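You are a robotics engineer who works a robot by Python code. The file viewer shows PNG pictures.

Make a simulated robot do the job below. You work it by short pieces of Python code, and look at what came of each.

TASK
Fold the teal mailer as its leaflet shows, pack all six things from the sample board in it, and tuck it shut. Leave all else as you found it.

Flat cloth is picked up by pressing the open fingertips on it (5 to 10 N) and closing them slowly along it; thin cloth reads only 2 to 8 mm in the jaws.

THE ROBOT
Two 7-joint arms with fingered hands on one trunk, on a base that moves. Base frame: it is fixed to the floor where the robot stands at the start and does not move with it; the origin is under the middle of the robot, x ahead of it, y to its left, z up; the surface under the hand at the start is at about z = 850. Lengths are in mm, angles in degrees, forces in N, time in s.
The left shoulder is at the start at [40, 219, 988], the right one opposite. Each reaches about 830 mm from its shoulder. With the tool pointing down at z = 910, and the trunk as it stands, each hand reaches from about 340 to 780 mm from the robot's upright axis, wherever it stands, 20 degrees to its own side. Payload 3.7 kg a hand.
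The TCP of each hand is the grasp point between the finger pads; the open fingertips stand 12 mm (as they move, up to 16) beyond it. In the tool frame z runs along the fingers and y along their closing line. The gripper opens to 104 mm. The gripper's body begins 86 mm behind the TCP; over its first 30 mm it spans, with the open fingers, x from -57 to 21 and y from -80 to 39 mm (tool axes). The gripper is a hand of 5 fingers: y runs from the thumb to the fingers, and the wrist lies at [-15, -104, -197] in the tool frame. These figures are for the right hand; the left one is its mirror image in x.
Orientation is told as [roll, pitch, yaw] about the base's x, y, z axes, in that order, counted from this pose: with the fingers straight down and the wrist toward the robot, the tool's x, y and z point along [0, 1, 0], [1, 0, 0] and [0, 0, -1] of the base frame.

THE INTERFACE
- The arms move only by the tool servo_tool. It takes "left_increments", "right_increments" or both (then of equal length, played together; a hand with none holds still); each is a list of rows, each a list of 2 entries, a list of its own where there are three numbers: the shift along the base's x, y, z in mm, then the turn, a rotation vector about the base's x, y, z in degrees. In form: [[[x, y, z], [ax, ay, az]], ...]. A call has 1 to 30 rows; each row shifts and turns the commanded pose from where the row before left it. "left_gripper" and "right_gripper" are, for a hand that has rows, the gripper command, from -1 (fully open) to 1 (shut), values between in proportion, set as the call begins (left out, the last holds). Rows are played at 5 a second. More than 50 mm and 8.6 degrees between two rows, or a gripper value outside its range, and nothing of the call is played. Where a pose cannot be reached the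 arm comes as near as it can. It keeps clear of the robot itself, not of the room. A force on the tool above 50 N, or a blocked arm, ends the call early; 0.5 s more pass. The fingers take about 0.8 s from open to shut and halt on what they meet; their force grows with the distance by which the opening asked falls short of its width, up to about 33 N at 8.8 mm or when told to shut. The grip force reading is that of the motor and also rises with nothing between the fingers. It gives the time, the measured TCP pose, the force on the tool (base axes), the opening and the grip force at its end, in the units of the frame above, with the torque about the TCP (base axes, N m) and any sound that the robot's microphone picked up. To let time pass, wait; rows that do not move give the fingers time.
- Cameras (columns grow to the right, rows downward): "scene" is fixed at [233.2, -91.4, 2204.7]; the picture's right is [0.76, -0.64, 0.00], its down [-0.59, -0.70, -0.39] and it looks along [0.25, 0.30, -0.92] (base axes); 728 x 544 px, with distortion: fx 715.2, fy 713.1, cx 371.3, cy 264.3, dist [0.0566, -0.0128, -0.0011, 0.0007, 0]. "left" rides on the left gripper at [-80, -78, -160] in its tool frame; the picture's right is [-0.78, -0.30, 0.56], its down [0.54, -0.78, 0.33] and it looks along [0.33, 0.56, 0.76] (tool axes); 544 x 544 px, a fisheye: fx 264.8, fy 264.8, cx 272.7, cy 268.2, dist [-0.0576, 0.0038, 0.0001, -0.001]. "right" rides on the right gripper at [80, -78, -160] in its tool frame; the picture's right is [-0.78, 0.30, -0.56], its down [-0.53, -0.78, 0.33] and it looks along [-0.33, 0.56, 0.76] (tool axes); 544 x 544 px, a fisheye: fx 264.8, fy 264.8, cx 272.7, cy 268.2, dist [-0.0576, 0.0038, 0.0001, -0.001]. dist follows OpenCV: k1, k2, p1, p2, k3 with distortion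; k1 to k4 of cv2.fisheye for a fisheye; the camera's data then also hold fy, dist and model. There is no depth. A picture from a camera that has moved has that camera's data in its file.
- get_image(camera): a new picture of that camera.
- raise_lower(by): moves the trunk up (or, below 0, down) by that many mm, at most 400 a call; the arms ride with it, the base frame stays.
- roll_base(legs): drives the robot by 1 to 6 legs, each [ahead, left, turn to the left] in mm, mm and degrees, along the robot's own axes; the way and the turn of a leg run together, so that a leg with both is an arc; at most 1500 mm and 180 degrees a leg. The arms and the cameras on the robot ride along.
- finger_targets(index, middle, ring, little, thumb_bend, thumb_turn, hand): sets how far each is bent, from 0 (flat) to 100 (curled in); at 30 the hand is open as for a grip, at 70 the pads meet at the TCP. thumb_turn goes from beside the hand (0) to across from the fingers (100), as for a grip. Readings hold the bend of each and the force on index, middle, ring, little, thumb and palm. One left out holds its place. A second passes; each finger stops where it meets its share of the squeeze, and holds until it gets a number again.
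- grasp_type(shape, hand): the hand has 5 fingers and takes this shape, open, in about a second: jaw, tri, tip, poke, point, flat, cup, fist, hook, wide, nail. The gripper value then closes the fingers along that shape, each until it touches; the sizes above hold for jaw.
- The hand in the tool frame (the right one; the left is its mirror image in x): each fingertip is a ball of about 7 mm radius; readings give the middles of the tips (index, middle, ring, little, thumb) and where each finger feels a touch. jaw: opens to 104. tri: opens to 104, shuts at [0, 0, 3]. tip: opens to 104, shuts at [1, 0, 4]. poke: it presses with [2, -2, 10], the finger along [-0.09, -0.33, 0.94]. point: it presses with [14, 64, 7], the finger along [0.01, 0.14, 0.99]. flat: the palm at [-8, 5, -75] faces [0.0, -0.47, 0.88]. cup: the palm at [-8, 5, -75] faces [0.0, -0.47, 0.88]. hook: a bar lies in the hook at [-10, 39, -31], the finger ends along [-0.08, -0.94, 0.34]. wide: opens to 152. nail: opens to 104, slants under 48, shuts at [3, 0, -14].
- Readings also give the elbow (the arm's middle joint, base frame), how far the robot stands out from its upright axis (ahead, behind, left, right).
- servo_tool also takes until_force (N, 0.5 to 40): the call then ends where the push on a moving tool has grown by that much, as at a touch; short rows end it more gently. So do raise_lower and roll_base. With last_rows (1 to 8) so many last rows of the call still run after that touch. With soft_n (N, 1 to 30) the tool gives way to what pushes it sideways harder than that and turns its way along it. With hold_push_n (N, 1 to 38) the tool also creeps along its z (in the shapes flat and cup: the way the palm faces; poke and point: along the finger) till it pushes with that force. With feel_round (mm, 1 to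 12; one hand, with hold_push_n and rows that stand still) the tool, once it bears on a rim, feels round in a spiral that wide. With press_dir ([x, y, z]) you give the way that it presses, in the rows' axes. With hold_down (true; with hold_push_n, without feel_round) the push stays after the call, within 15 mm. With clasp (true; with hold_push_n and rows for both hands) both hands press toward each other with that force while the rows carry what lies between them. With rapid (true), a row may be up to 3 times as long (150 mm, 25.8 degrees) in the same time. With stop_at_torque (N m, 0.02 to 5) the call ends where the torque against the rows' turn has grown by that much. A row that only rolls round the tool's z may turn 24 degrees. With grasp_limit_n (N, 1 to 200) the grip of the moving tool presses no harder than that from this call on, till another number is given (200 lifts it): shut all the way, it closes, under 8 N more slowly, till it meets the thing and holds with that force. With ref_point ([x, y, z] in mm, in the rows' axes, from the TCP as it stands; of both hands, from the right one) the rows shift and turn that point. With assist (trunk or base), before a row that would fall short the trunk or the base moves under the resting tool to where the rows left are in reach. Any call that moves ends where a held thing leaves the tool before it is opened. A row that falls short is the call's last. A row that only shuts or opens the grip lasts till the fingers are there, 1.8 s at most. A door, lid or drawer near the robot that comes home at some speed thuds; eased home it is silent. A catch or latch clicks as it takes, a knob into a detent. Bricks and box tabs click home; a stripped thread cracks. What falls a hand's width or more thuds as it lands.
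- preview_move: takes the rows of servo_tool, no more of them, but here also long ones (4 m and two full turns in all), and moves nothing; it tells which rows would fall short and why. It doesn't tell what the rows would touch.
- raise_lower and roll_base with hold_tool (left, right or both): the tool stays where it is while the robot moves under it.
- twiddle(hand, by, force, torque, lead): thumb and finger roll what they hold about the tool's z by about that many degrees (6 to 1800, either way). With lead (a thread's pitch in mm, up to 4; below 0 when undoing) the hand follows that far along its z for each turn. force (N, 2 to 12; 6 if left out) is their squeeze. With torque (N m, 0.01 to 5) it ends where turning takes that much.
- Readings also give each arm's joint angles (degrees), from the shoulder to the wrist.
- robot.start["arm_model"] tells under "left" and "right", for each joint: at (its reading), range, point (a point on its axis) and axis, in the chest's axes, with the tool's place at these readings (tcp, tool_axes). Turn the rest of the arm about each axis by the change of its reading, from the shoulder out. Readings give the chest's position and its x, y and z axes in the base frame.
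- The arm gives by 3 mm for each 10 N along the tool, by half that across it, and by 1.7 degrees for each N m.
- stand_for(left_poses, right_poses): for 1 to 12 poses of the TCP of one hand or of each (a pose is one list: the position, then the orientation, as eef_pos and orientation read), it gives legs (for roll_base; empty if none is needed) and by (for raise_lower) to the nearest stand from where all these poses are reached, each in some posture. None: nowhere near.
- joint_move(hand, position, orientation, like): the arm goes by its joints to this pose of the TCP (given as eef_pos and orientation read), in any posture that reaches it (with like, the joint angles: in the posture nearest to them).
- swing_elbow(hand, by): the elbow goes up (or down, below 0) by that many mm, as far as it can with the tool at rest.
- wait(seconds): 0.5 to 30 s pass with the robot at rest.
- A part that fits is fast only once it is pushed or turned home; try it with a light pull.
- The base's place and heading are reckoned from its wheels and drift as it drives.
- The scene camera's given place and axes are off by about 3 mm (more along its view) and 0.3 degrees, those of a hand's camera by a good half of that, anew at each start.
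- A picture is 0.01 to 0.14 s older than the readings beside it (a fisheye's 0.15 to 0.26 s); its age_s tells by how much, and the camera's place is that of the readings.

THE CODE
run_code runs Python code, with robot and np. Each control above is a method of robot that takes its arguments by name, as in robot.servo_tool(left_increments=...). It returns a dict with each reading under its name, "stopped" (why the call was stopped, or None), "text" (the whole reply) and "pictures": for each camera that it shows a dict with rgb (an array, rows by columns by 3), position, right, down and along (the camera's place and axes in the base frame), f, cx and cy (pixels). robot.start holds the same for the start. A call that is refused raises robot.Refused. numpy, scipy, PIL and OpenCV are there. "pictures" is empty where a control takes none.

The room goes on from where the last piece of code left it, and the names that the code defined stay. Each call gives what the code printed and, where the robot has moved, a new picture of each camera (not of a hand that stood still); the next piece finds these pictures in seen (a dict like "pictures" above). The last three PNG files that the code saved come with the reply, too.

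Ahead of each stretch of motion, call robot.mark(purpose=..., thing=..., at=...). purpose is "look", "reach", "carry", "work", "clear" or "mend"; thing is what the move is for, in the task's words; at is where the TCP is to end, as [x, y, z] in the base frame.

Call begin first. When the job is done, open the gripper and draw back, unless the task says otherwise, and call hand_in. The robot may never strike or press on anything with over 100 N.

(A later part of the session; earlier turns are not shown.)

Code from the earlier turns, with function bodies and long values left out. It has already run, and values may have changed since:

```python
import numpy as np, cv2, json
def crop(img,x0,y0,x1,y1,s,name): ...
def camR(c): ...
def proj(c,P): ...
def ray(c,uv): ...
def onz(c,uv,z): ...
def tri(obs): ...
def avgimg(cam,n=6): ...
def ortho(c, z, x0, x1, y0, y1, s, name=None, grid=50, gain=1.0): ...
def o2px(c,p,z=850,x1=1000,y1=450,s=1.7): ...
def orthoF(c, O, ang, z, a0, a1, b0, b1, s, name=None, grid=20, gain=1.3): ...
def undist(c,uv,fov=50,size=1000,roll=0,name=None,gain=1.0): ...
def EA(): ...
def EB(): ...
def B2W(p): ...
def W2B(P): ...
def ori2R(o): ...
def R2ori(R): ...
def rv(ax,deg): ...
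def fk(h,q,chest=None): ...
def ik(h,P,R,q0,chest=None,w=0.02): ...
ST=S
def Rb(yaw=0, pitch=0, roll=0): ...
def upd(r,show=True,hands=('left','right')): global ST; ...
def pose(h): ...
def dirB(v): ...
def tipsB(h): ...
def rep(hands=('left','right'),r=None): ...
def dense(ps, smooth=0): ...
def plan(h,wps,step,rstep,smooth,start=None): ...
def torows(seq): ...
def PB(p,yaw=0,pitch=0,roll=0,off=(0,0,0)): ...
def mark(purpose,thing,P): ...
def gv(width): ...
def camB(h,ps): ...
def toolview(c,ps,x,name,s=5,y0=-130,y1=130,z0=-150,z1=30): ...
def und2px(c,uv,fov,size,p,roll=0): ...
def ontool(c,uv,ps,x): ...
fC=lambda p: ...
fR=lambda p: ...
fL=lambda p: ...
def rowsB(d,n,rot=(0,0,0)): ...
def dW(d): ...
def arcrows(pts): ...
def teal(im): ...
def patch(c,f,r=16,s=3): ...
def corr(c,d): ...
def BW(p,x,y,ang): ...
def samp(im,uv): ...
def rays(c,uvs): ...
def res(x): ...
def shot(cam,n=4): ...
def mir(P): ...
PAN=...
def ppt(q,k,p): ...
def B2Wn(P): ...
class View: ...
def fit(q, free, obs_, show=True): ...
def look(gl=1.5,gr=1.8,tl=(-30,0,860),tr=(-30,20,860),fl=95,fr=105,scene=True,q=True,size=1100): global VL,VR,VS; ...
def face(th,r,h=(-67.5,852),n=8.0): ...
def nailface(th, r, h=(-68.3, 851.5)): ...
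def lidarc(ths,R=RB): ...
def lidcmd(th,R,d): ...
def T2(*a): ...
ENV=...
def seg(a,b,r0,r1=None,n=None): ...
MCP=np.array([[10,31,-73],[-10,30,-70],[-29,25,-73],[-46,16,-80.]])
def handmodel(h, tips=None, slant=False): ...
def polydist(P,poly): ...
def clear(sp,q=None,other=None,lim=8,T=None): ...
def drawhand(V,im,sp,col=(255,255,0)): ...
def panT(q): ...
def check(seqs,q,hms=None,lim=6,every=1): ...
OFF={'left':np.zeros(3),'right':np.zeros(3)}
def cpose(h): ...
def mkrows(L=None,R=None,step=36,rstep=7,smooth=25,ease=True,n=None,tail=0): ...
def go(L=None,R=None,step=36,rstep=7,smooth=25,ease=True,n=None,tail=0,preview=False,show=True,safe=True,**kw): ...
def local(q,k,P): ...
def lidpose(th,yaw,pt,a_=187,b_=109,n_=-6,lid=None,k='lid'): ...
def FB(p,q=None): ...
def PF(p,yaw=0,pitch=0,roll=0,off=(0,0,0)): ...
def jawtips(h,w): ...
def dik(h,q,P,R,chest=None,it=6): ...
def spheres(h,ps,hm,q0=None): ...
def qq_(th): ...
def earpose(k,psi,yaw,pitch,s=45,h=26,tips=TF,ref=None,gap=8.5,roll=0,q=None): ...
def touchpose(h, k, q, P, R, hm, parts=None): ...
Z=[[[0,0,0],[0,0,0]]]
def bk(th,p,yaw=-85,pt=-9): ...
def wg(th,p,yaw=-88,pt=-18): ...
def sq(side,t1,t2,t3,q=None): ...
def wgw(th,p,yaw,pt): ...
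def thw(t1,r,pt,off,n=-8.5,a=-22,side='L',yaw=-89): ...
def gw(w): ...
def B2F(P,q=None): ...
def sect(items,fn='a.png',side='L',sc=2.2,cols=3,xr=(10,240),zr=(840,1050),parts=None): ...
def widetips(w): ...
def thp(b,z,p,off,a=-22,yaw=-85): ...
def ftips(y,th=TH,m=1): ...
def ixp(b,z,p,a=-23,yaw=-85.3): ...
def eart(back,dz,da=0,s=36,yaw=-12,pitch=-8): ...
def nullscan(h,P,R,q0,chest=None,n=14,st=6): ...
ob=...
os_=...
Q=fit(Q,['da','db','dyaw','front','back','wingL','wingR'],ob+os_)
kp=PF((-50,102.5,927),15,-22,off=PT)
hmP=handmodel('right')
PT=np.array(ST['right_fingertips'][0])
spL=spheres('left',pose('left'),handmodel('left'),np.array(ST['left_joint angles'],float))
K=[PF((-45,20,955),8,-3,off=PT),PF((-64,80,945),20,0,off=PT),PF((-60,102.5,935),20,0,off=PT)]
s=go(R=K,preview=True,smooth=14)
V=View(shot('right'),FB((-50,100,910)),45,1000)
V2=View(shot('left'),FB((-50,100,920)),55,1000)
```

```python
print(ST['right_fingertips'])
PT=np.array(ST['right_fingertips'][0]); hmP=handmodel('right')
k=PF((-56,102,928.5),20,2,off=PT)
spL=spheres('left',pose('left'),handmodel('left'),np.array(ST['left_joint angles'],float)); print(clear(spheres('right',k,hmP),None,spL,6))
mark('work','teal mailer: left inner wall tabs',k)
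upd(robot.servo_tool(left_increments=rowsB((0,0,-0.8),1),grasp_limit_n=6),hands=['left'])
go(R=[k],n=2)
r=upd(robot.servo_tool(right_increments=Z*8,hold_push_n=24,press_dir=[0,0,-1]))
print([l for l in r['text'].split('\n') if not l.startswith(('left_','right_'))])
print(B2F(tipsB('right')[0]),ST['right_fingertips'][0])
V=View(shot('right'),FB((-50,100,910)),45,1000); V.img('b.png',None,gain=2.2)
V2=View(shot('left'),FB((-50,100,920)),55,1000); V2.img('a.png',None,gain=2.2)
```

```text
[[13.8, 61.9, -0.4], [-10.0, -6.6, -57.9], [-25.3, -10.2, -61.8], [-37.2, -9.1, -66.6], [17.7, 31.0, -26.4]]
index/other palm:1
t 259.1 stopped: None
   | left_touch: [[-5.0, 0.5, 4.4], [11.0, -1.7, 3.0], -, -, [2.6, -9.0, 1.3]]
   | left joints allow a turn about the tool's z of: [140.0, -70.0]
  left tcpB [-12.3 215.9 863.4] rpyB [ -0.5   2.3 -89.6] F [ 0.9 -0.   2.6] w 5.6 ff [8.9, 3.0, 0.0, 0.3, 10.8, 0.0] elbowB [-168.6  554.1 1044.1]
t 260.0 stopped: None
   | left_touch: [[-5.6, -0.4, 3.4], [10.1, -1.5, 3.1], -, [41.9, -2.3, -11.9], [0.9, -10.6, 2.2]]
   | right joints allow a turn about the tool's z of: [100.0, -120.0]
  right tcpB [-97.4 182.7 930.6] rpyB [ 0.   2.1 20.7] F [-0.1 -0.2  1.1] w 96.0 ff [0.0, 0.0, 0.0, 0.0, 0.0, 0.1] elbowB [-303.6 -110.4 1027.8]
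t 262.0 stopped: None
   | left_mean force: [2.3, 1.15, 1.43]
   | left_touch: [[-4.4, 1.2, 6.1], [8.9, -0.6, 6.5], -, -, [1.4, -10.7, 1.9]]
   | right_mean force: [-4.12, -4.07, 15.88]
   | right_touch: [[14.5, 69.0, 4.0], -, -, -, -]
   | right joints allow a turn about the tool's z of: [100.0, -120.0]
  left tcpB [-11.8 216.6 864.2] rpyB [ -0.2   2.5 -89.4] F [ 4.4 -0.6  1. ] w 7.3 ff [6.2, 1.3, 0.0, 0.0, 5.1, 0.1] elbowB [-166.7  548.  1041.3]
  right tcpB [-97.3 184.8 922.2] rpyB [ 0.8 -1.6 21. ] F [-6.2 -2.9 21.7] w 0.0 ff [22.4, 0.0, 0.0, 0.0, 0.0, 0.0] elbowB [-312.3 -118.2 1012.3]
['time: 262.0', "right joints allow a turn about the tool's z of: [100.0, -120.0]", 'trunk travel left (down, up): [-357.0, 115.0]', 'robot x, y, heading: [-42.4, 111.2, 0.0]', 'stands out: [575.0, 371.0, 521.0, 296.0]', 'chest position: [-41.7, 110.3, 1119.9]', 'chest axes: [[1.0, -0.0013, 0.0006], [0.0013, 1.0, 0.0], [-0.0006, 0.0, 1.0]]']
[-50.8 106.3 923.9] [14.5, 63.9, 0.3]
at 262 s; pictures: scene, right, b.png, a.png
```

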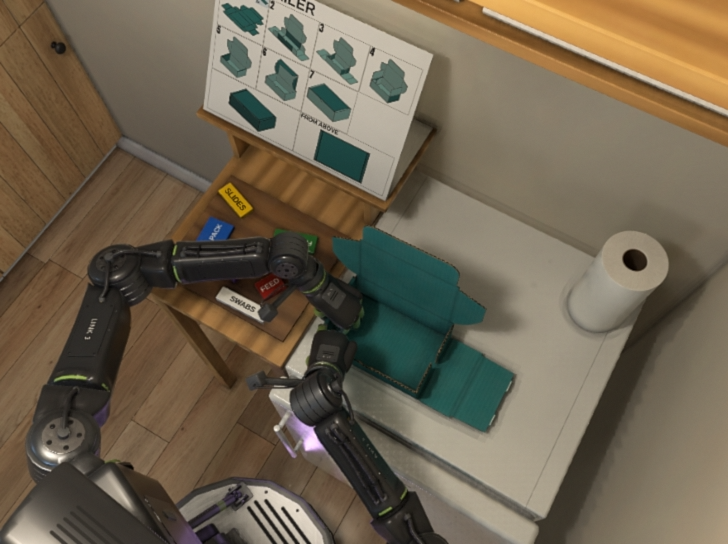

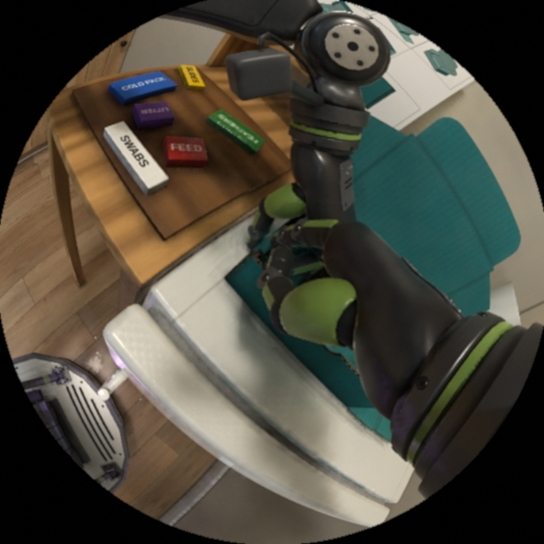

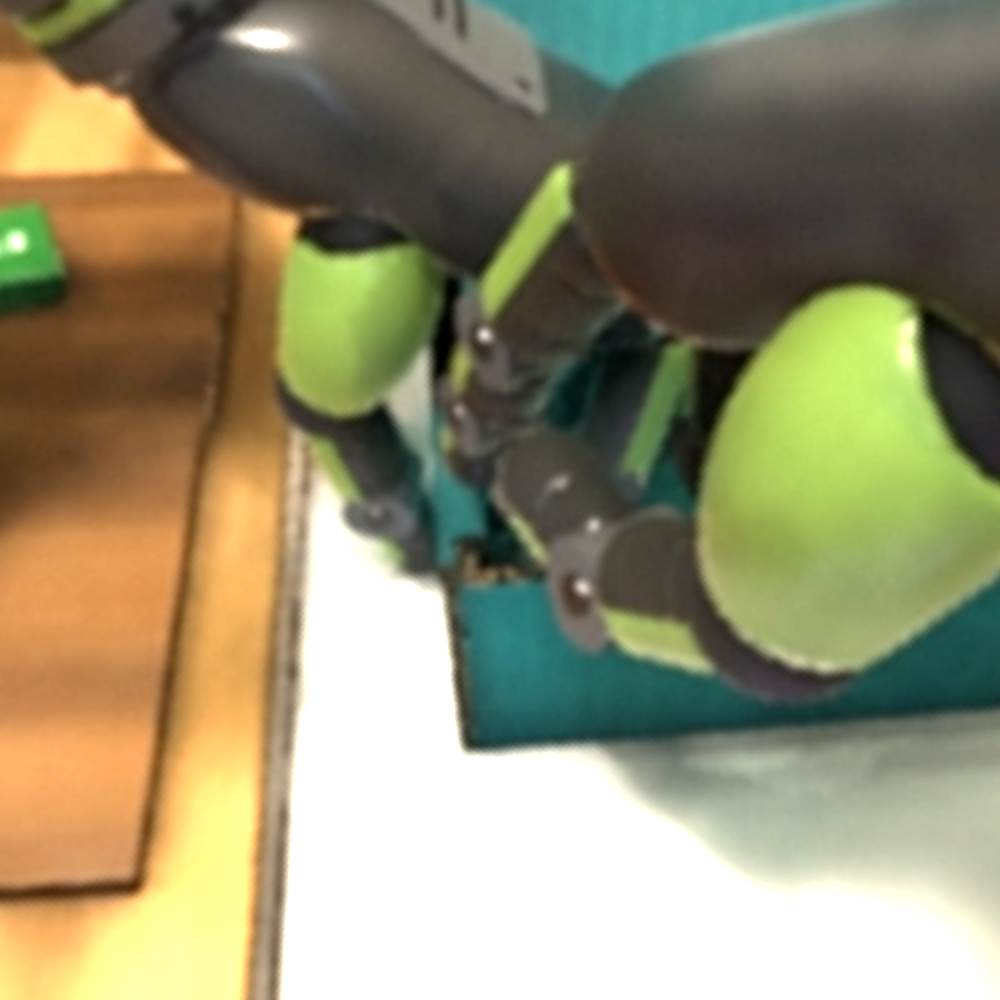

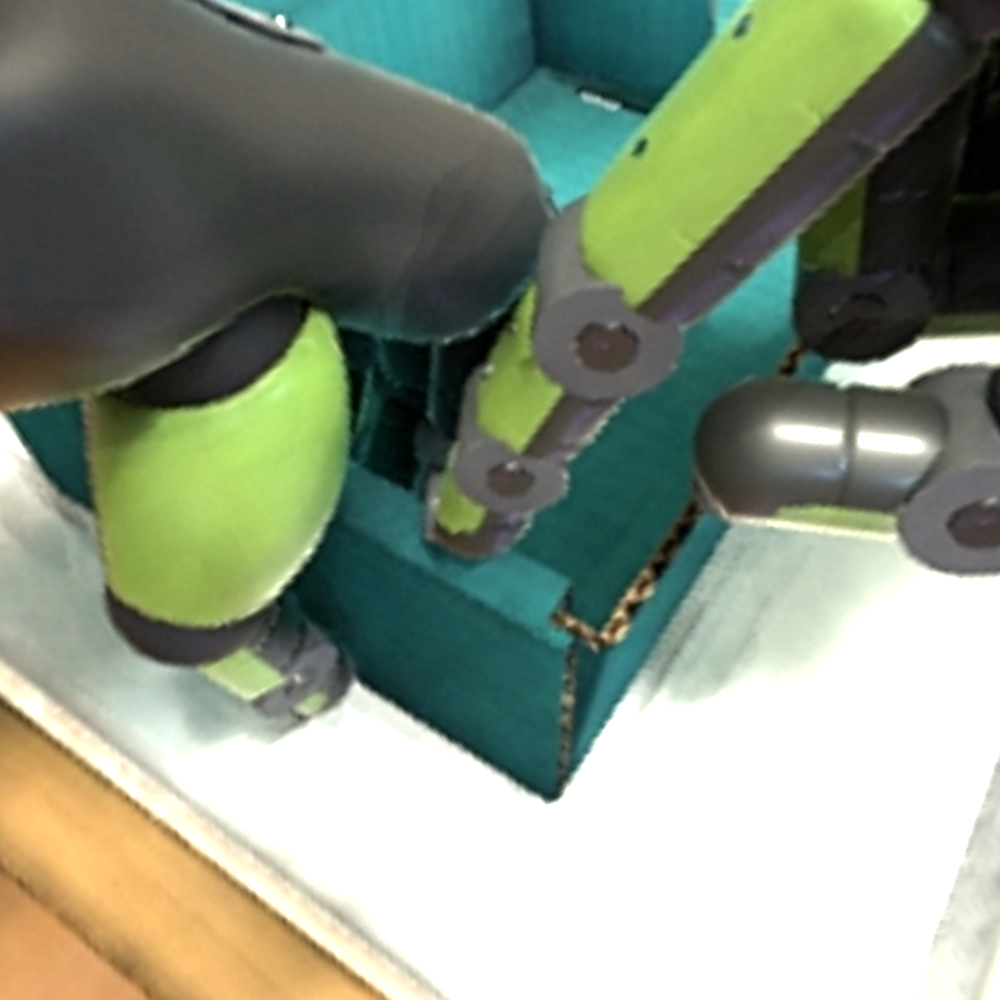

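```python
upd(robot.servo_tool(right_increments=rowsB((-1,-3.5,12),2)),hands=['right','left'])
print(B2F(tipsB('right')[0]),ST['right_fingertips'][0],B2F(tipsB('left')))
V=View(shot('right'),FB((-50,100,910)),30,1000); V.img('b.png',None,gain=2.2)
V2=View(shot('left'),FB((-55,100,918)),30,1000); V2.img('a.png',None,gain=2.2)
```

```text
t 262.9 stopped: None
   | left_touch: [[-6.6, -0.6, 4.3], [8.8, -0.2, 7.3], -, -, [0.4, -11.4, 2.2]]
   | right_touch: [[14.4, 69.3, 4.0], -, -, -, -]
   | right joints allow a turn about the tool's z of: [100.0, -120.0]
  right tcpB [-97.5 180.8 923.9] rpyB [ 0.3  0.4 20.9] F [0.4 1.1 8.4] w 0.0 ff [7.7, 0.1, 0.0, 0.0, 0.1, 0.0] elbowB [-306.7 -115.5 1017.5]
  left tcpB [-11.7 216.4 863.9] rpyB [ -0.6   2.4 -89.6] F [ 1.5 -0.6  1.8] w 6.9 ff [4.7, 4.0, 0.1, 0.1, 5.1, 0.0] elbowB [-166.7  548.  1041.3]
[-49.8 102.6 924.8] [14.4, 65.2, -1.3] [[-26.8  98.7 861. ]
 [ -8.8  97.1 861. ]
 [  7.9  94.8 863.7]
 [ 23.1  96.8 875.7]
 [-18.8 118.3 862.5]]
at 263 s; pictures: scene, right, b.png, a.png
```

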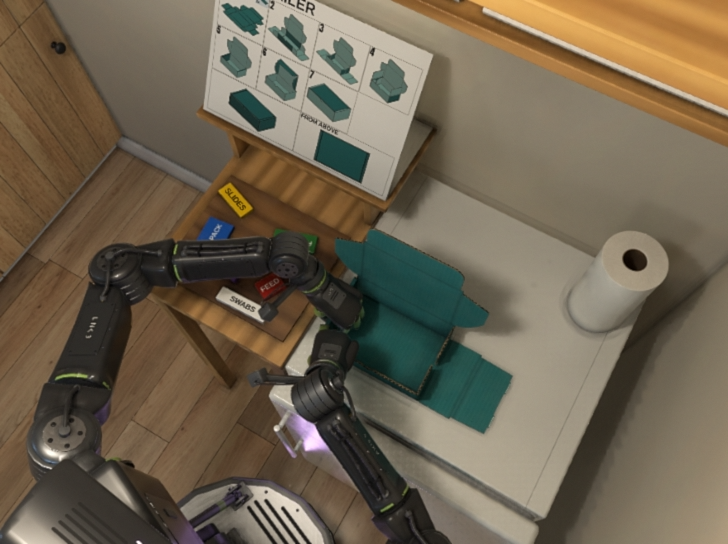

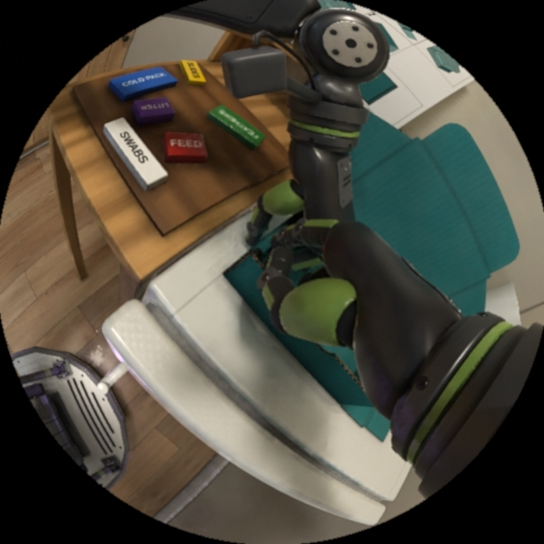

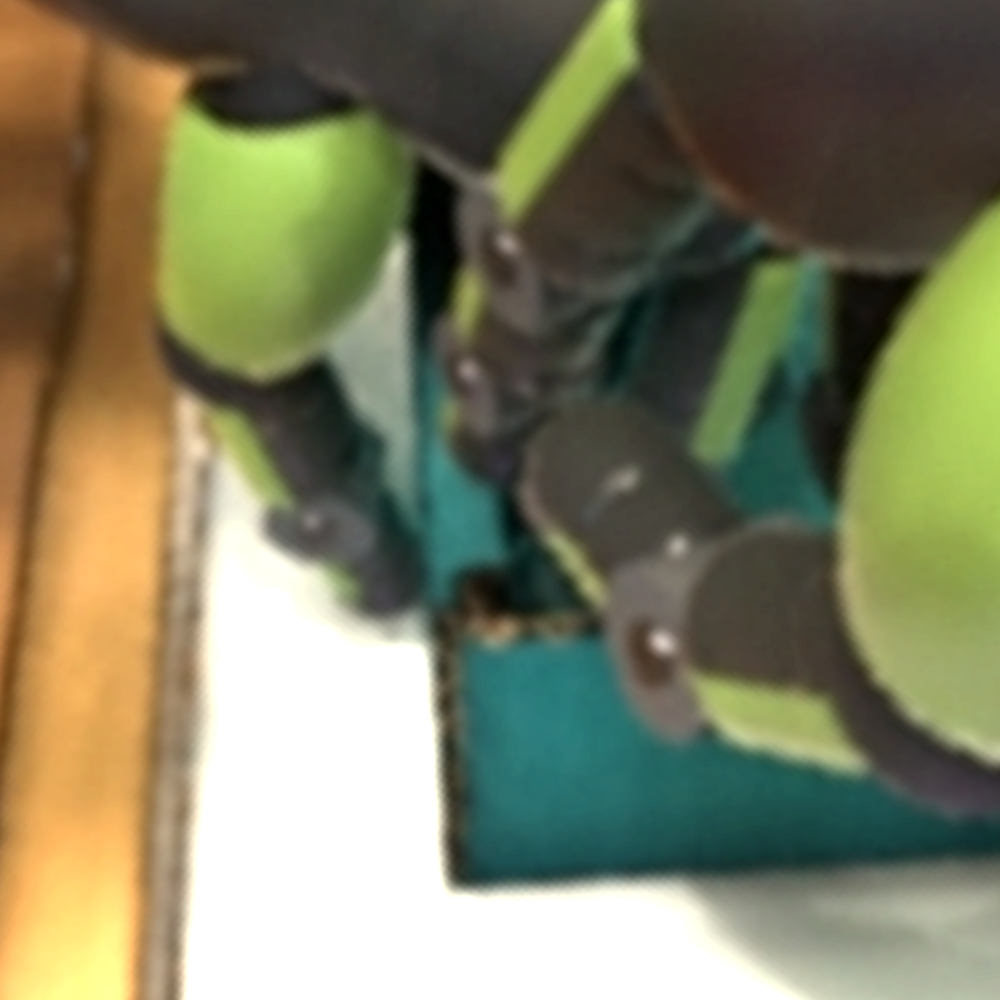

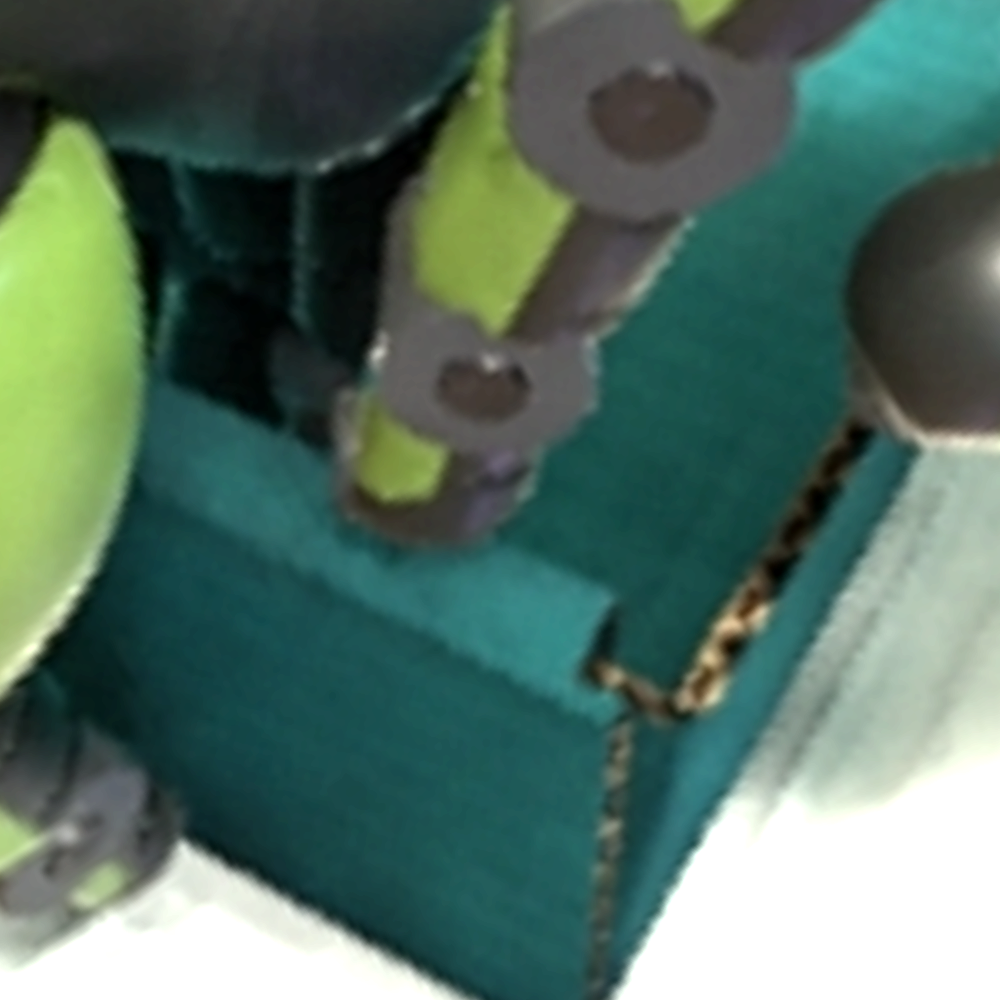

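```python
r=upd(robot.servo_tool(right_increments=rowsB((-4,-4.5,0),5)+Z*5,hold_push_n=36,press_dir=[0,0,-1]))
print([l for l in r['text'].split('\n') if not l.startswith(('left_','right_'))])
print(B2F(tipsB('right')[0]),ST['right_fingertips'][0],B2F(tipsB('left')))
V=View(shot('right'),FB((-50,100,910)),30,1000); V.img('b.png',None,gain=2.2)
V2=View(shot('left'),FB((-55,100,918)),30,1000); V2.img('a.png',None,gain=2.2)
```

```text
t 265.4 stopped: None
   | left_mean force: [4.83, 1.54, 0.36]
   | left_touch: [[-6.9, -0.9, 4.1], [9.3, 1.0, 7.9], -, [42.2, -1.5, -12.3], [0.0, -11.7, 2.2]]
   | right_mean force: [-5.38, -4.92, 32.57]
   | right_touch: [[16.1, 74.1, 2.1], -, -, -, -]
   | right joints allow a turn about the tool's z of: [110.0, -130.0]
   | heard: click, click
  left tcpB [-12.2 216.8 864.2] rpyB [ -0.2   2.6 -89.5] F [ 4.3 -0.4 -0.1] w 6.7 ff [3.7, 4.7, 0.1, 0.3, 4.6, 0.0] elbowB [-167.2  547.  1043.3]
  right tcpB [-100.8  179.2  914.6] rpyB [ 1.2 -4.6 21.1] F [-5.  -2.4 35.3] w 0.0 ff [36.7, 0.0, 0.0, 0.0, 0.0, 0.0] elbowB [-321.2 -131.4 1000.4]
['time: 265.4', "right joints allow a turn about the tool's z of: [110.0, -130.0]", 'trunk travel left (down, up): [-357.0, 115.0]', 'robot x, y, heading: [-42.3, 111.2, 0.0]', 'stands out: [575.0, 371.0, 521.0, 312.0]', 'chest position: [-42.2, 109.4, 1121.2]', 'chest axes: [[1.0, -0.0013, 0.0014], [0.0013, 1.0, 0.0004], [-0.0014, -0.0004, 1.0]]', 'heard: click, click']
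[-51.  102.4 922.5] [14.8, 68.0, -2.1] [[-25.8  97.  861. ]
 [ -9.3  97.5 861.4]
 [  7.4  95.3 864.1]
 [ 22.5  97.3 876.3]
 [-19.8 118.6 863.4]]
at 265 s; pictures: scene, right, b.png, a.png
```

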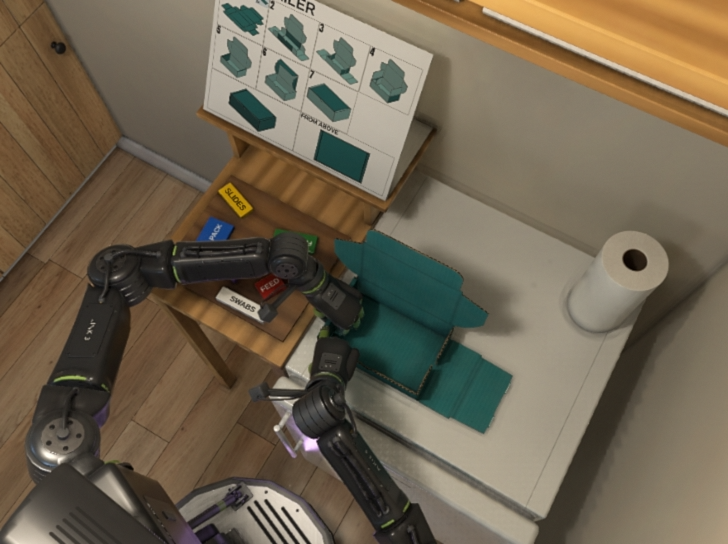

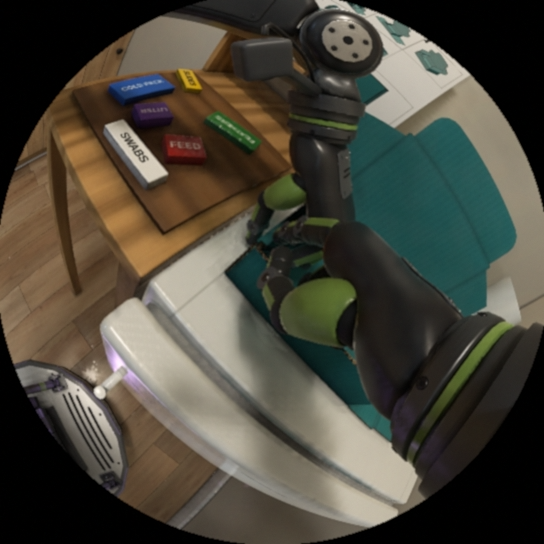

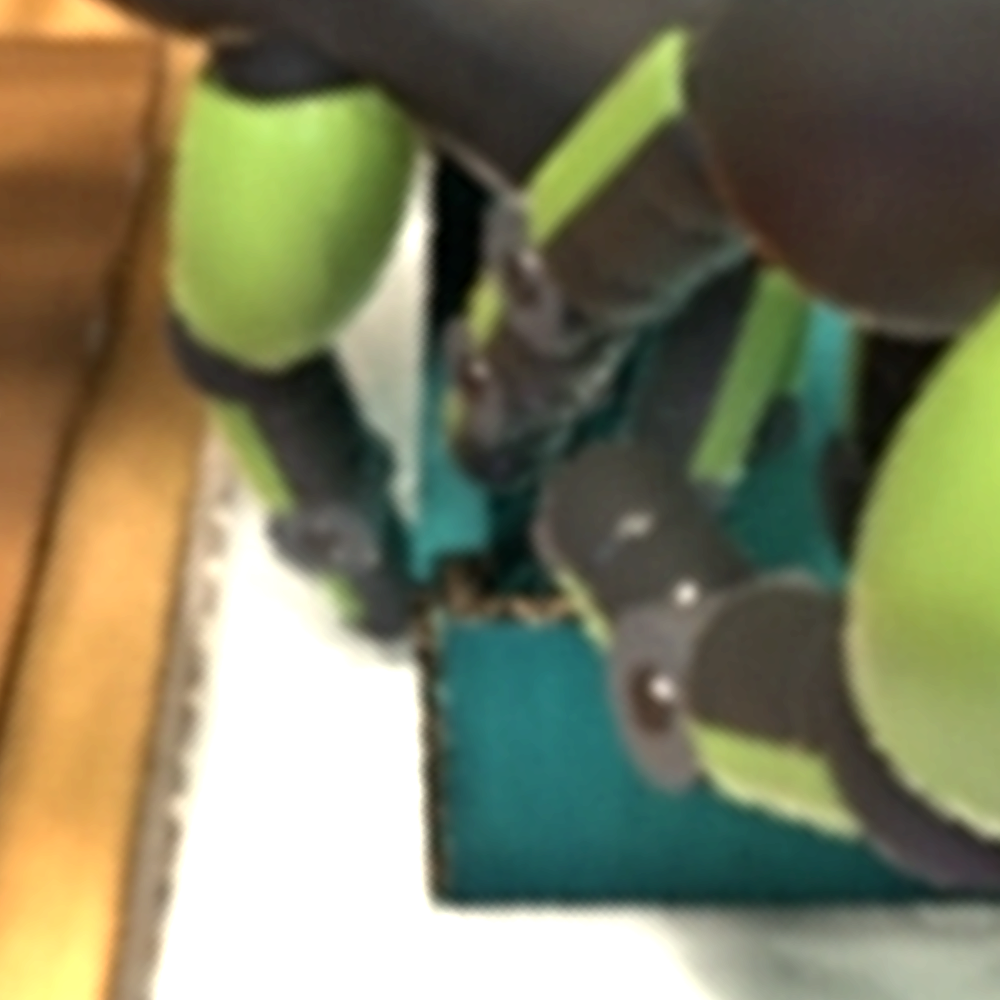

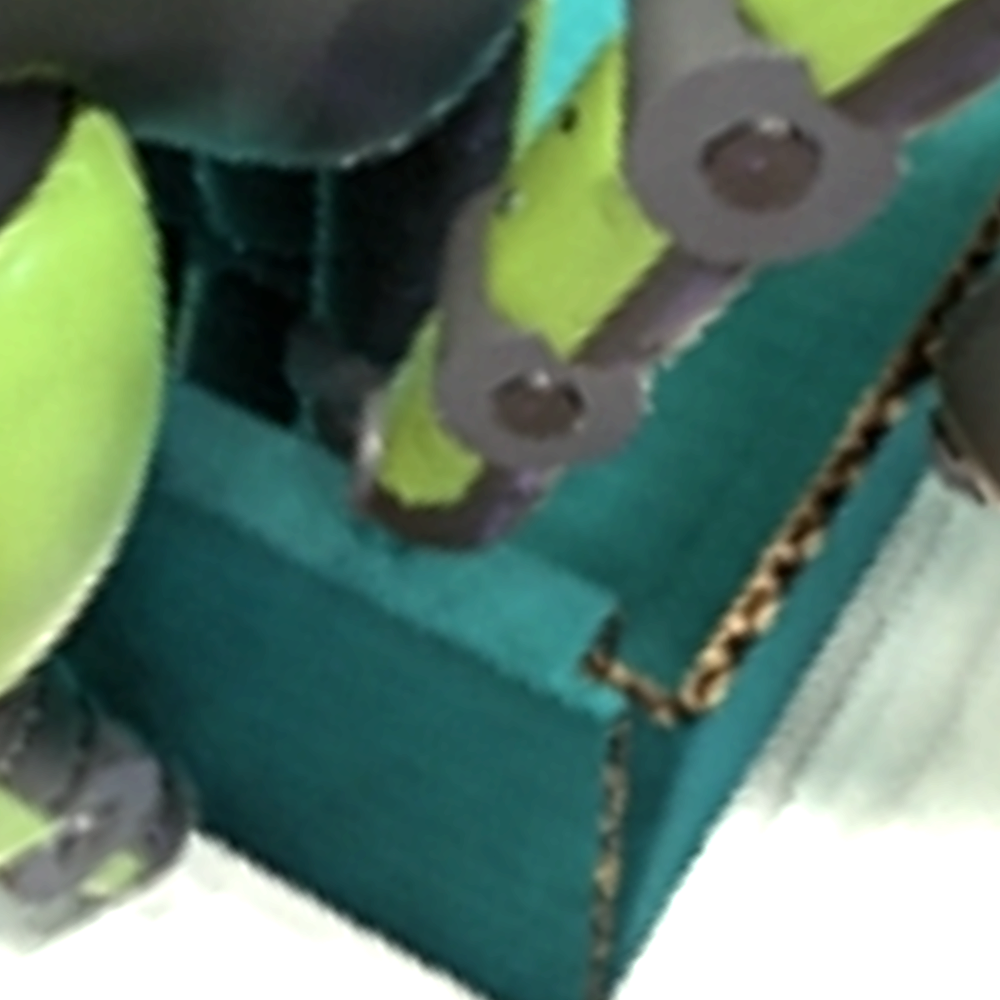

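```python
CP={}
def cpose(h):
    if h in CP: return CP[h]
    P,R=pose(h); return P+OFF[h],R
_go=go
def go(*a,**k):
    r=_go(*a,**k)
    if not k.get('preview'): CP.clear()
    return r
Q.update(sideL=90,ridgeL=90,inL=90,da=7.5,db=118,front=85,back=85)
PT=np.array([14,64,-1.]); tp=np.array(ST['right_fingertips']); tp[0]=PT; hmP=handmodel('right',tp)
def tipq(phi,q=None):
    q=dict(q or Q); ph=np.radians(phi); d=109*(1-np.cos(ph))
    q.update(roll=-phi,dz=109*np.sin(ph),db=q['db']+d*np.cos(np.radians(q['dyaw'])),da=q['da']-d*np.sin(np.radians(q['dyaw']))); return q
def ipt(t1,t2,t3,r,yaw,p,a=-25,n=-9,off=None,q=None): return PB(ppt(sq('R',t1,t2,t3,q),'inR',(a,-179-r,n)),yaw+Q['dyaw'],p,off=PT if off is None else off)
pre=PF((-30,-275,872),65,-22,off=PT); under=PF((-25,-212,861),65,-24,off=PT)
KR2=[ipt(22,2,2,36,68,-33,n=-16),ipt(38,5,5,40,72,-38,n=-12),ipt(56,8,8,44,78,-40),ipt(74,11,11,46,82,-38)]
its=[('right',pre,hmP,tipq(9),'pre'),('right',under,hmP,tipq(9),'under')]+[('right',k,hmP,sq('R',*t),str(t)) for k,t in zip(KR2,[(22,2,2),(38,5,5),(56,8,8),(74,11,11)])]
sect(its,side='R',xr=(60,380),zr=(840,1060),sc=1.6)
q=np.array(ST['right_joint angles'],float)
for h,k,hm,qq,lab in its:
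    for i in range(3): sp=spheres('right',k,hmP,q)
    print(lab,q.round(),sp['forearm'][0,:3].round(),clear(sp,qq,None,6))
```

```text
pre [ 78.  52. -83.  68. 151. -67. -85.] [-476. -299. 1079.] wrist/rwall:-52 forearm/rwall:-19 upper/rwall:1 REACH/:132
under [  75.   12.  -85.    2.  148.  -89. -105.] [-321. -155. 1045.] index/inR:-8 indextip/fridge:4 thumb/fridge:6 wrist/rwall:-13 forearm/rwall:2 REACH/:4
(22, 2, 2) [  74.   12.  -75.    2.  146.  -96. -108.] [-321. -153. 1042.] index/inR:-10 indextip/inR:4 wrist/rwall:-30 forearm/rwall:7 REACH/:38
(38, 5, 5) [ 76.  60. -89. 101. 164. -49. -93.] [-521. -313. 1079.] index/inR:-4 indextip/inR:2 wrist/rwall:-25 forearm/rwall:-7 upper/rwall:-13 REACH/:221
(56, 8, 8) [  74.  -23.  -92.    2.  164. -115. -133.] [-287.   36. 1042.] index/inR:2 indextip/inR:0 wrist/rwall:0 REACH/:349
(74, 11, 11) [  75.  -23.  -95.    2.  164. -115. -124.] [-285.   36. 1046.] index/inR:5 indextip/inR:1 forearm/inR:2 REACH/:307
at 265 s; pictures: a.png
```

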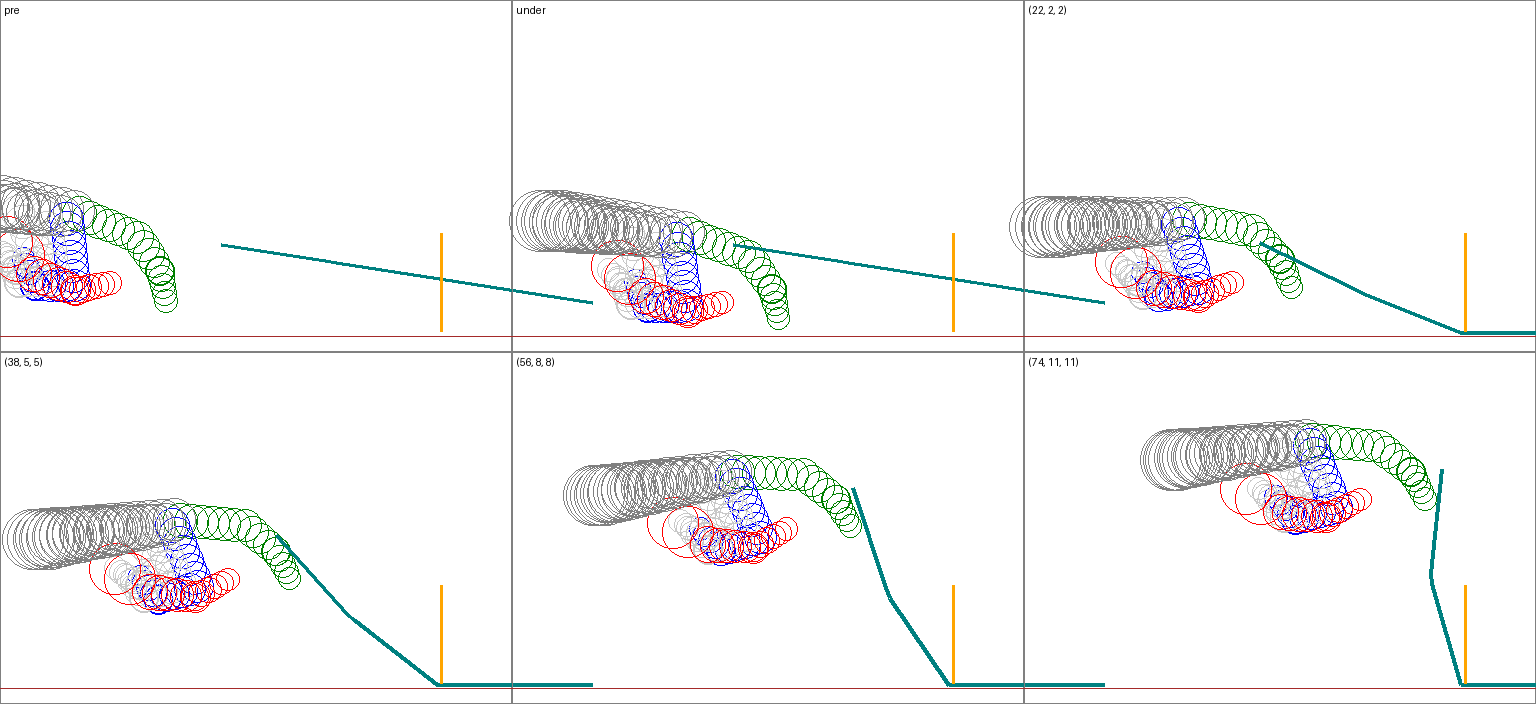

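```python
J=[np.array(x,float) for x in [(11,25,-76),(12.7,51.8,-43.4),(13.6,61.4,-19.8),PT]]
hmP['index']=np.array(seg(J[0],J[1],10.5,10)+seg(J[1],J[2],10,9)+seg(J[2],J[3],8.5,7)[:-2]); hmP['indextip']=np.array(seg(J[2],J[3],8.5,7)[-2:])
def induced(ps,hm,h='right',side='R',f=lambda t:(t,0.15*t,0.15*t),rng=np.arange(110,-1,-1.0)):
    sp=spheres(h,ps,hm); names=[k for k in sp for _ in sp[k]]; S=np.vstack(list(sp.values()))
    for t in rng:
        q=sq(side,*f(t)); T=panT(q)
        for pn in ('in'+side,'side'+side):
            R,tt=T[pn]; L=(S[:,:3]-tt)@R; d=polydist(L,PAN[pn][3])-S[:,3]; i=d.argmin()
            if d[i]<=0: return t,pn,names[i],L[i].round()
    return None
pre=PF((-92,-232,866),25,-26,off=PT); under=PF((-45,-212,861),25,-26,off=PT)
KR2=[PF((-38,-214,880),30,-32,off=PT),PF((-33,-202,906),42,-38,off=PT),PF((-29,-178,938),58,-40,off=PT),PF((-26,-150,958),72,-38,off=PT),PF((-24,-128,968),80,-34,off=PT)]
CP['right']=(B2W((-102.4,174.7,896)),Rb(20.7,2.1,0))
KR1=[PB((-108,170,950),21,0),PF((-100,-60,945),22,-10,off=PT),PF((-100,-200,895),25,-24,off=PT),pre]
rows,seqs=mkrows(R=KR1+[under]+KR2,smooth=8,step=14)
q=np.array(ST['right_joint angles'],float); spL=spheres('left',pose('left'),handmodel('left'),np.array(ST['left_joint angles'],float))
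for i,ps in enumerate(seqs['right']):
    sp=spheres('right',ps,hmP,q); tip=B2F(W2B(ps[0]+ps[1]@PT))
    if i>3: print(i,tip.round(),sp['forearm'][0,:3].round(),q[4:].round(),clear(sp,None,spL,6),'|',clear(sp,tipq(9),None,4) if tip[0]<-44 else induced(ps,hmP))
```

```text
4 [-60.  87. 944.] [-314. -127. 1026.] [ 48. -88.  43.]  | 
5 [-63.  76. 950.] [-319. -139. 1025.] [ 49. -88.  42.]  | 
6 [-67.  63. 950.] [-328. -152. 1022.] [ 49. -87.  42.]  | 
7 [-70.  49. 949.] [-337. -165. 1018.] [ 49. -86.  41.]  | 
8 [-74.  36. 949.] [-347. -178. 1014.] [ 49. -85.  40.]  | 
9 [-77.  23. 948.] [-357. -190. 1011.] [ 49. -83.  39.]  | 
10 [-81.  10. 948.] [-368. -202. 1009.] [ 49. -82.  38.]  | 
11 [-84.  -3. 947.] [-380. -214. 1006.] [ 49. -80.  37.]  | 
12 [-88. -17. 947.] [-393. -225. 1004.] [ 50. -79.  36.]  | 
13 [-92. -30. 946.] [-406. -235. 1002.] [ 50. -77.  34.]  | 
14 [-95. -43. 946.] [-420. -245. 1001.] [ 51. -75.  33.]  | 
15 [-98. -56. 945.] [-435. -255. 1000.] [ 52. -72.  31.]  | 
16 [-100.  -69.  942.] [-450. -263.  999.] [ 52. -69.  29.]  | 
17 [-100.  -82.  937.] [-465. -269.  997.] [ 53. -66.  27.]  | 
18 [-100.  -94.  933.] [-479. -275.  996.] [ 53. -62.  25.]  | 
19 [-100. -107.  928.] [-493. -281.  996.] [ 54. -58.  22.]  | 
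20 [-100. -119.  924.] [-506. -285.  996.] [ 55. -54.  19.] upper/rwall:15 | 
21 [-100. -131.  920.] [-518. -289.  997.] [ 57. -50.  17.] forearm/rwall:17 upper/rwall:11 | upper/rwall:11
22 [-100. -144.  915.] [-529. -292.  999.] [ 59. -46.  13.] forearm/rwall:14 upper/rwall:8 | upper/rwall:8
23 [-100. -156.  911.] [-540. -295. 1001.] [ 61. -43.  10.] forearm/rwall:11 upper/rwall:5 | forearm/rwall:11 upper/rwall:5
24 [-100. -169.  906.] [-549. -298. 1003.] [ 64. -39.   6.] forearm/rwall:8 upper/rwall:2 | forearm/rwall:8 upper/rwall:2
25 [-100. -181.  902.] [-557. -300. 1006.] [ 68. -35.   1.] forearm/rwall:6 upper/rwall:0 | forearm/rwall:6 upper/rwall:0
26 [-100. -194.  897.] [-564. -301. 1008.] [ 72. -32.  -4.] forearm/rwall:5 upper/rwall:-1 | forearm/rwall:5 upper/rwall:-1
27 [ -98. -205.  890.] [-568. -302. 1008.] [ 77. -29. -10.] forearm/rwall:4 upper/rwall:-2 | forearm/rwall:4 upper/rwall:-2
28 [ -96. -215.  881.] [-569. -301. 1006.] [ 82. -27. -16.] forearm/rwall:5 upper/rwall:-1 | forearm/rwall:5 upper/rwall:-1
29 [ -93. -225.  872.] [-569. -300. 1003.] [ 87. -25. -22.] forearm/rwall:6 upper/rwall:0 | forearm/rwall:6 upper/rwall:0
30 [ -83. -228.  865.] [-561. -296.  996.] [ 89. -25. -26.] forearm/rwall:10 upper/rwall:4 | forearm/rwall:10 upper/rwall:4
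31 [ -70. -223.  864.] [-548. -292.  991.] [ 87. -26. -25.] forearm/rwall:14 upper/rwall:8 | upper/rwall:8
32 [ -58. -217.  862.] [-536. -288.  986.] [ 86. -27. -24.] indextip/fridge:5 thumb/fridge:5 upper/rwall:12 | 
33 [ -46. -213.  865.] [-525. -283.  980.] [ 90. -27. -29.] upper/rwall:17 | index/inR:0
34 [ -39. -212.  877.] [-518. -277.  972.] [103. -29. -46.]  | (np.float64(25.0), 'inR', 'index', array([ -67., -241.,  -10.]))
35 [ -36. -209.  891.] [-505. -266.  961.] [114. -36. -60.]  | (np.float64(28.0), 'inR', 'index', array([ -63., -246.,   -9.]))
36 [ -33. -202.  903.] [-486. -256.  956.] [120. -45. -69.]  | (np.float64(32.0), 'inR', 'index', array([ -51., -239.,   -9.]))
37 [ -32. -195.  915.] [-464. -247.  959.] [123. -54. -75.]  | (np.float64(37.0), 'inR', 'index', array([ -41., -231.,   -9.]))
38 [ -30. -186.  926.] [-441. -239.  966.] [125. -61. -78.] wrist/rwall:17 | (np.float64(42.0), 'inR', 'index', array([ -39., -232.,   -8.]))
39 [ -29. -178.  936.] [-415. -228.  978.] [125. -69. -82.] wrist/rwall:15 | (np.float64(48.0), 'inR', 'indextip', array([ -29., -217.,   -6.]))
40 [ -28. -168.  945.] [-389. -215.  994.] [126. -77. -85.] wrist/rwall:15 | (np.float64(54.0), 'inR', 'indextip', array([ -28., -218.,   -6.]))
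41 [ -27. -157.  953.] [-360. -196. 1015.] [125. -84. -89.]  | (np.float64(60.0), 'inR', 'indextip', array([ -27., -219.,   -7.]))
42 [ -26. -146.  960.] [-328. -167. 1047.] [124. -92. -95.]  | (np.float64(66.0), 'inR', 'indextip', array([ -26., -221.,   -8.]))
43 [ -25. -134.  965.] [-311. -147. 1068.] [122. -97. -97.] REACH/:9 | (np.float64(71.0), 'inR', 'indextip', array([ -25., -224.,   -7.]))
44 [ -24. -128.  968.] [-312. -147. 1068.] [121. -98. -96.] REACH/:17 | (np.float64(74.0), 'inR', 'indextip', array([ -24., -225.,   -8.]))
at 265 s; pictures: none, as the robot has not moved
```

```python
def armrun(h,K,q0=None,step=12,smooth=8):
    rows,seqs=mkrows(**{'R' if h=='right' else 'L':K},smooth=smooth,step=step,rstep=3)
    q=np.array(ST[h+'_joint angles'] if q0 is None else q0,float); out=[]
    for ps in seqs[h]:
        q=dik(h,q,ps[0],ps[1],it=15); p,r,pts,_=fk(h,q); pts=W2B(pts); out.append(np.r_[pts[3],pts[5],q,np.linalg.norm(p-ps[0])])
    return np.array(out)
q0=np.array(ST['right_joint angles'],float)
rs=nullscan('right',*CP['right'],q0); print([(r[1][3].round()) for r in rs[:15:2]+rs[15::2]])
for yaw in (25,40,52):
  for pit in (-22,):
    pre=PF((-88,-215,868),yaw,pit,off=PT); under=PF((-45,-192,861),yaw,pit,off=PT)
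    K=[PB((-108,170,950),21,0),PF((-92,-60,945),(yaw+21)/2,-10,off=PT),PF((-95,-190,900),yaw,pit,off=PT),pre,under,PF((-38,-206,885),yaw+3,-32,off=PT),PF((-33,-202,906),max(yaw+3,45),-38,off=PT),PF((-29,-178,938),60,-40,off=PT),PF((-26,-150,958),70,-38,off=PT),PF((-24,-128,968),75,-34,off=PT)]
    for lab,qs in [('nat',q0)]+[(f'low{r[1][3,2]:.0f}',r[0]) for r in rs if 925<r[1][3,2]<975][::2]:
        o=armrun('right',K,qs); i=o[:,1].argmin()
        print(yaw,pit,lab,'elbow min b',o[i,:3].round(),'min z',o[:,2].min().round(),'wrist min b',o[:,4].min().round(),'err',o[:,-1].max().round(1),'q end',o[-1,6:13].round())
```

```text
[array([-319., -120., 1005.]), array([-330.,  -93.,  963.]), array([-344.,  -57.,  929.]), array([-359.,  -15.,  905.]), array([-375.,   30.,  892.]), array([-314., -130., 1028.]), array([-307., -141., 1078.]), array([-304., -141., 1129.]), array([-304., -137., 1154.]), array([-306., -120., 1204.]), array([-313.,  -92., 1249.]), array([-323.,  -53., 1286.]), array([-337.,   -6., 1312.])]
25 -22 nat elbow min b [-555. -299. 1004.] min z 952.0 wrist min b -295.0 err 0.0 q end [ 74.  14. -48.  24. 120. -91. -90.]
25 -22 low963 elbow min b [-556. -268.  946.] min z 921.0 wrist min b -295.0 err 0.0 q end [ 72.  12. -37.  24. 109. -93. -89.]
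25 -22 low929 elbow min b [-543. -216.  888.] min z 880.0 wrist min b -295.0 err 0.0 q end [ 71.  10. -25.  24.  98. -96. -89.]
40 -22 nat elbow min b [-522. -288.  993.] min z 947.0 wrist min b -295.0 err 0.0 q end [ 73.  14. -45.  24. 117. -92. -90.]
40 -22 low963 elbow min b [-520. -258.  942.] min z 921.0 wrist min b -295.0 err 0.0 q end [ 72.  12. -33.  24. 106. -94. -89.]
40 -22 low929 elbow min b [-506. -214.  897.] min z 895.0 wrist min b -295.0 err 0.0 q end [ 71.  10. -21.  24.  94. -97. -88.]
52 -22 nat elbow min b [-489. -277.  990.] min z 964.0 wrist min b -310.0 err 0.0 q end [ 73.  13. -43.  24. 116. -92. -90.]
52 -22 low963 elbow min b [-486. -248.  945.] min z 940.0 wrist min b -310.0 err 0.0 q end [ 72.  11. -31.  24. 104. -94. -89.]
52 -22 low929 elbow min b [-468. -212.  913.] min z 908.0 wrist min b -310.0 err 0.0 q end [ 71.   9. -20.  24.  93. -97. -88.]
at 265 s; pictures: none, as the robot has not moved
```

```python
ENV['rwall']=((-1500,-500,0),(500,-360,2500))
pre=PF((-88,-215,868),45,-22,off=PT); under=PF((-45,-192,861),45,-22,off=PT)
K=[PB((-105,172,935),21,2),PB((-118,150,955),22,0),PF((-92,-50,945),32,-10,off=PT)]
s=go(R=K,preview=True,smooth=10); check(s,Q,hms={'right':hmP},lim=3)
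mark('reach','teal mailer: right side wall',pre)
go(R=K,smooth=10)
upd(robot.swing_elbow(hand='right',by=-45),hands=['right','left'])
print(B2F(tipsB('right')[0]),ST['right_fingertips'][0],ST['right_joint angles'])
look(tl=(-10,100,890),tr=(-10,150,890),fl=90,fr=90,scene=True)
```

```text
7 rows; every row is in reach
1 right index/ridgeL:-1 index/inL:-1 indextip/ridgeL:-1 indextip/inL:-1
t 267.4 stopped: None
   | left_touch: [[-7.8, 0.9, 6.5], [8.4, -0.5, 6.9], -, -, [0.2, -10.4, 3.1]]
   | right joints allow a turn about the tool's z of: [140.0, -190.0]
  right tcpB [-130.8   18.9  928.8] rpyB [ -0.2 -10.3  32.6] F [0.6 0.5 0.5] w 0.0 ff [0.0, 0.0, 0.0, 0.1, 0.0, 0.0] elbowB [-436.1 -258.2  997.3]
t 268.2 stopped: None
   | left_touch: [[-7.2, 0.1, 7.3], [9.1, 0.4, 7.8], -, -, [-0.7, -11.1, 1.7]]
  right tcpB [-130.8   18.5  928.8] rpyB [ -0.1 -10.1  33.1] F [ 0.7  0.1 -0.3] w 0.0 ff [0.1, 0.0, 0.0, 0.1, 0.0, 0.0] elbowB [-438.5 -229.1  954.7]
  left tcpB [-12.1 216.2 864.4] rpyB [ -0.6   2.4 -89.6] F [-0.8  0.3  3.9] w 5.4 ff [5.9, 3.3, 0.0, 0.0, 5.3, 0.0] elbowB [-167.3  551.5 1040.9]
[-95.4 -53.3 939.8] [14.1, 62.0, -0.2] [50.0, 32.5, -42.7, 116.9, 58.6, -76.0, 9.0]
at 268 s; pictures: scene, right, a.png, b.png, c.png
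```

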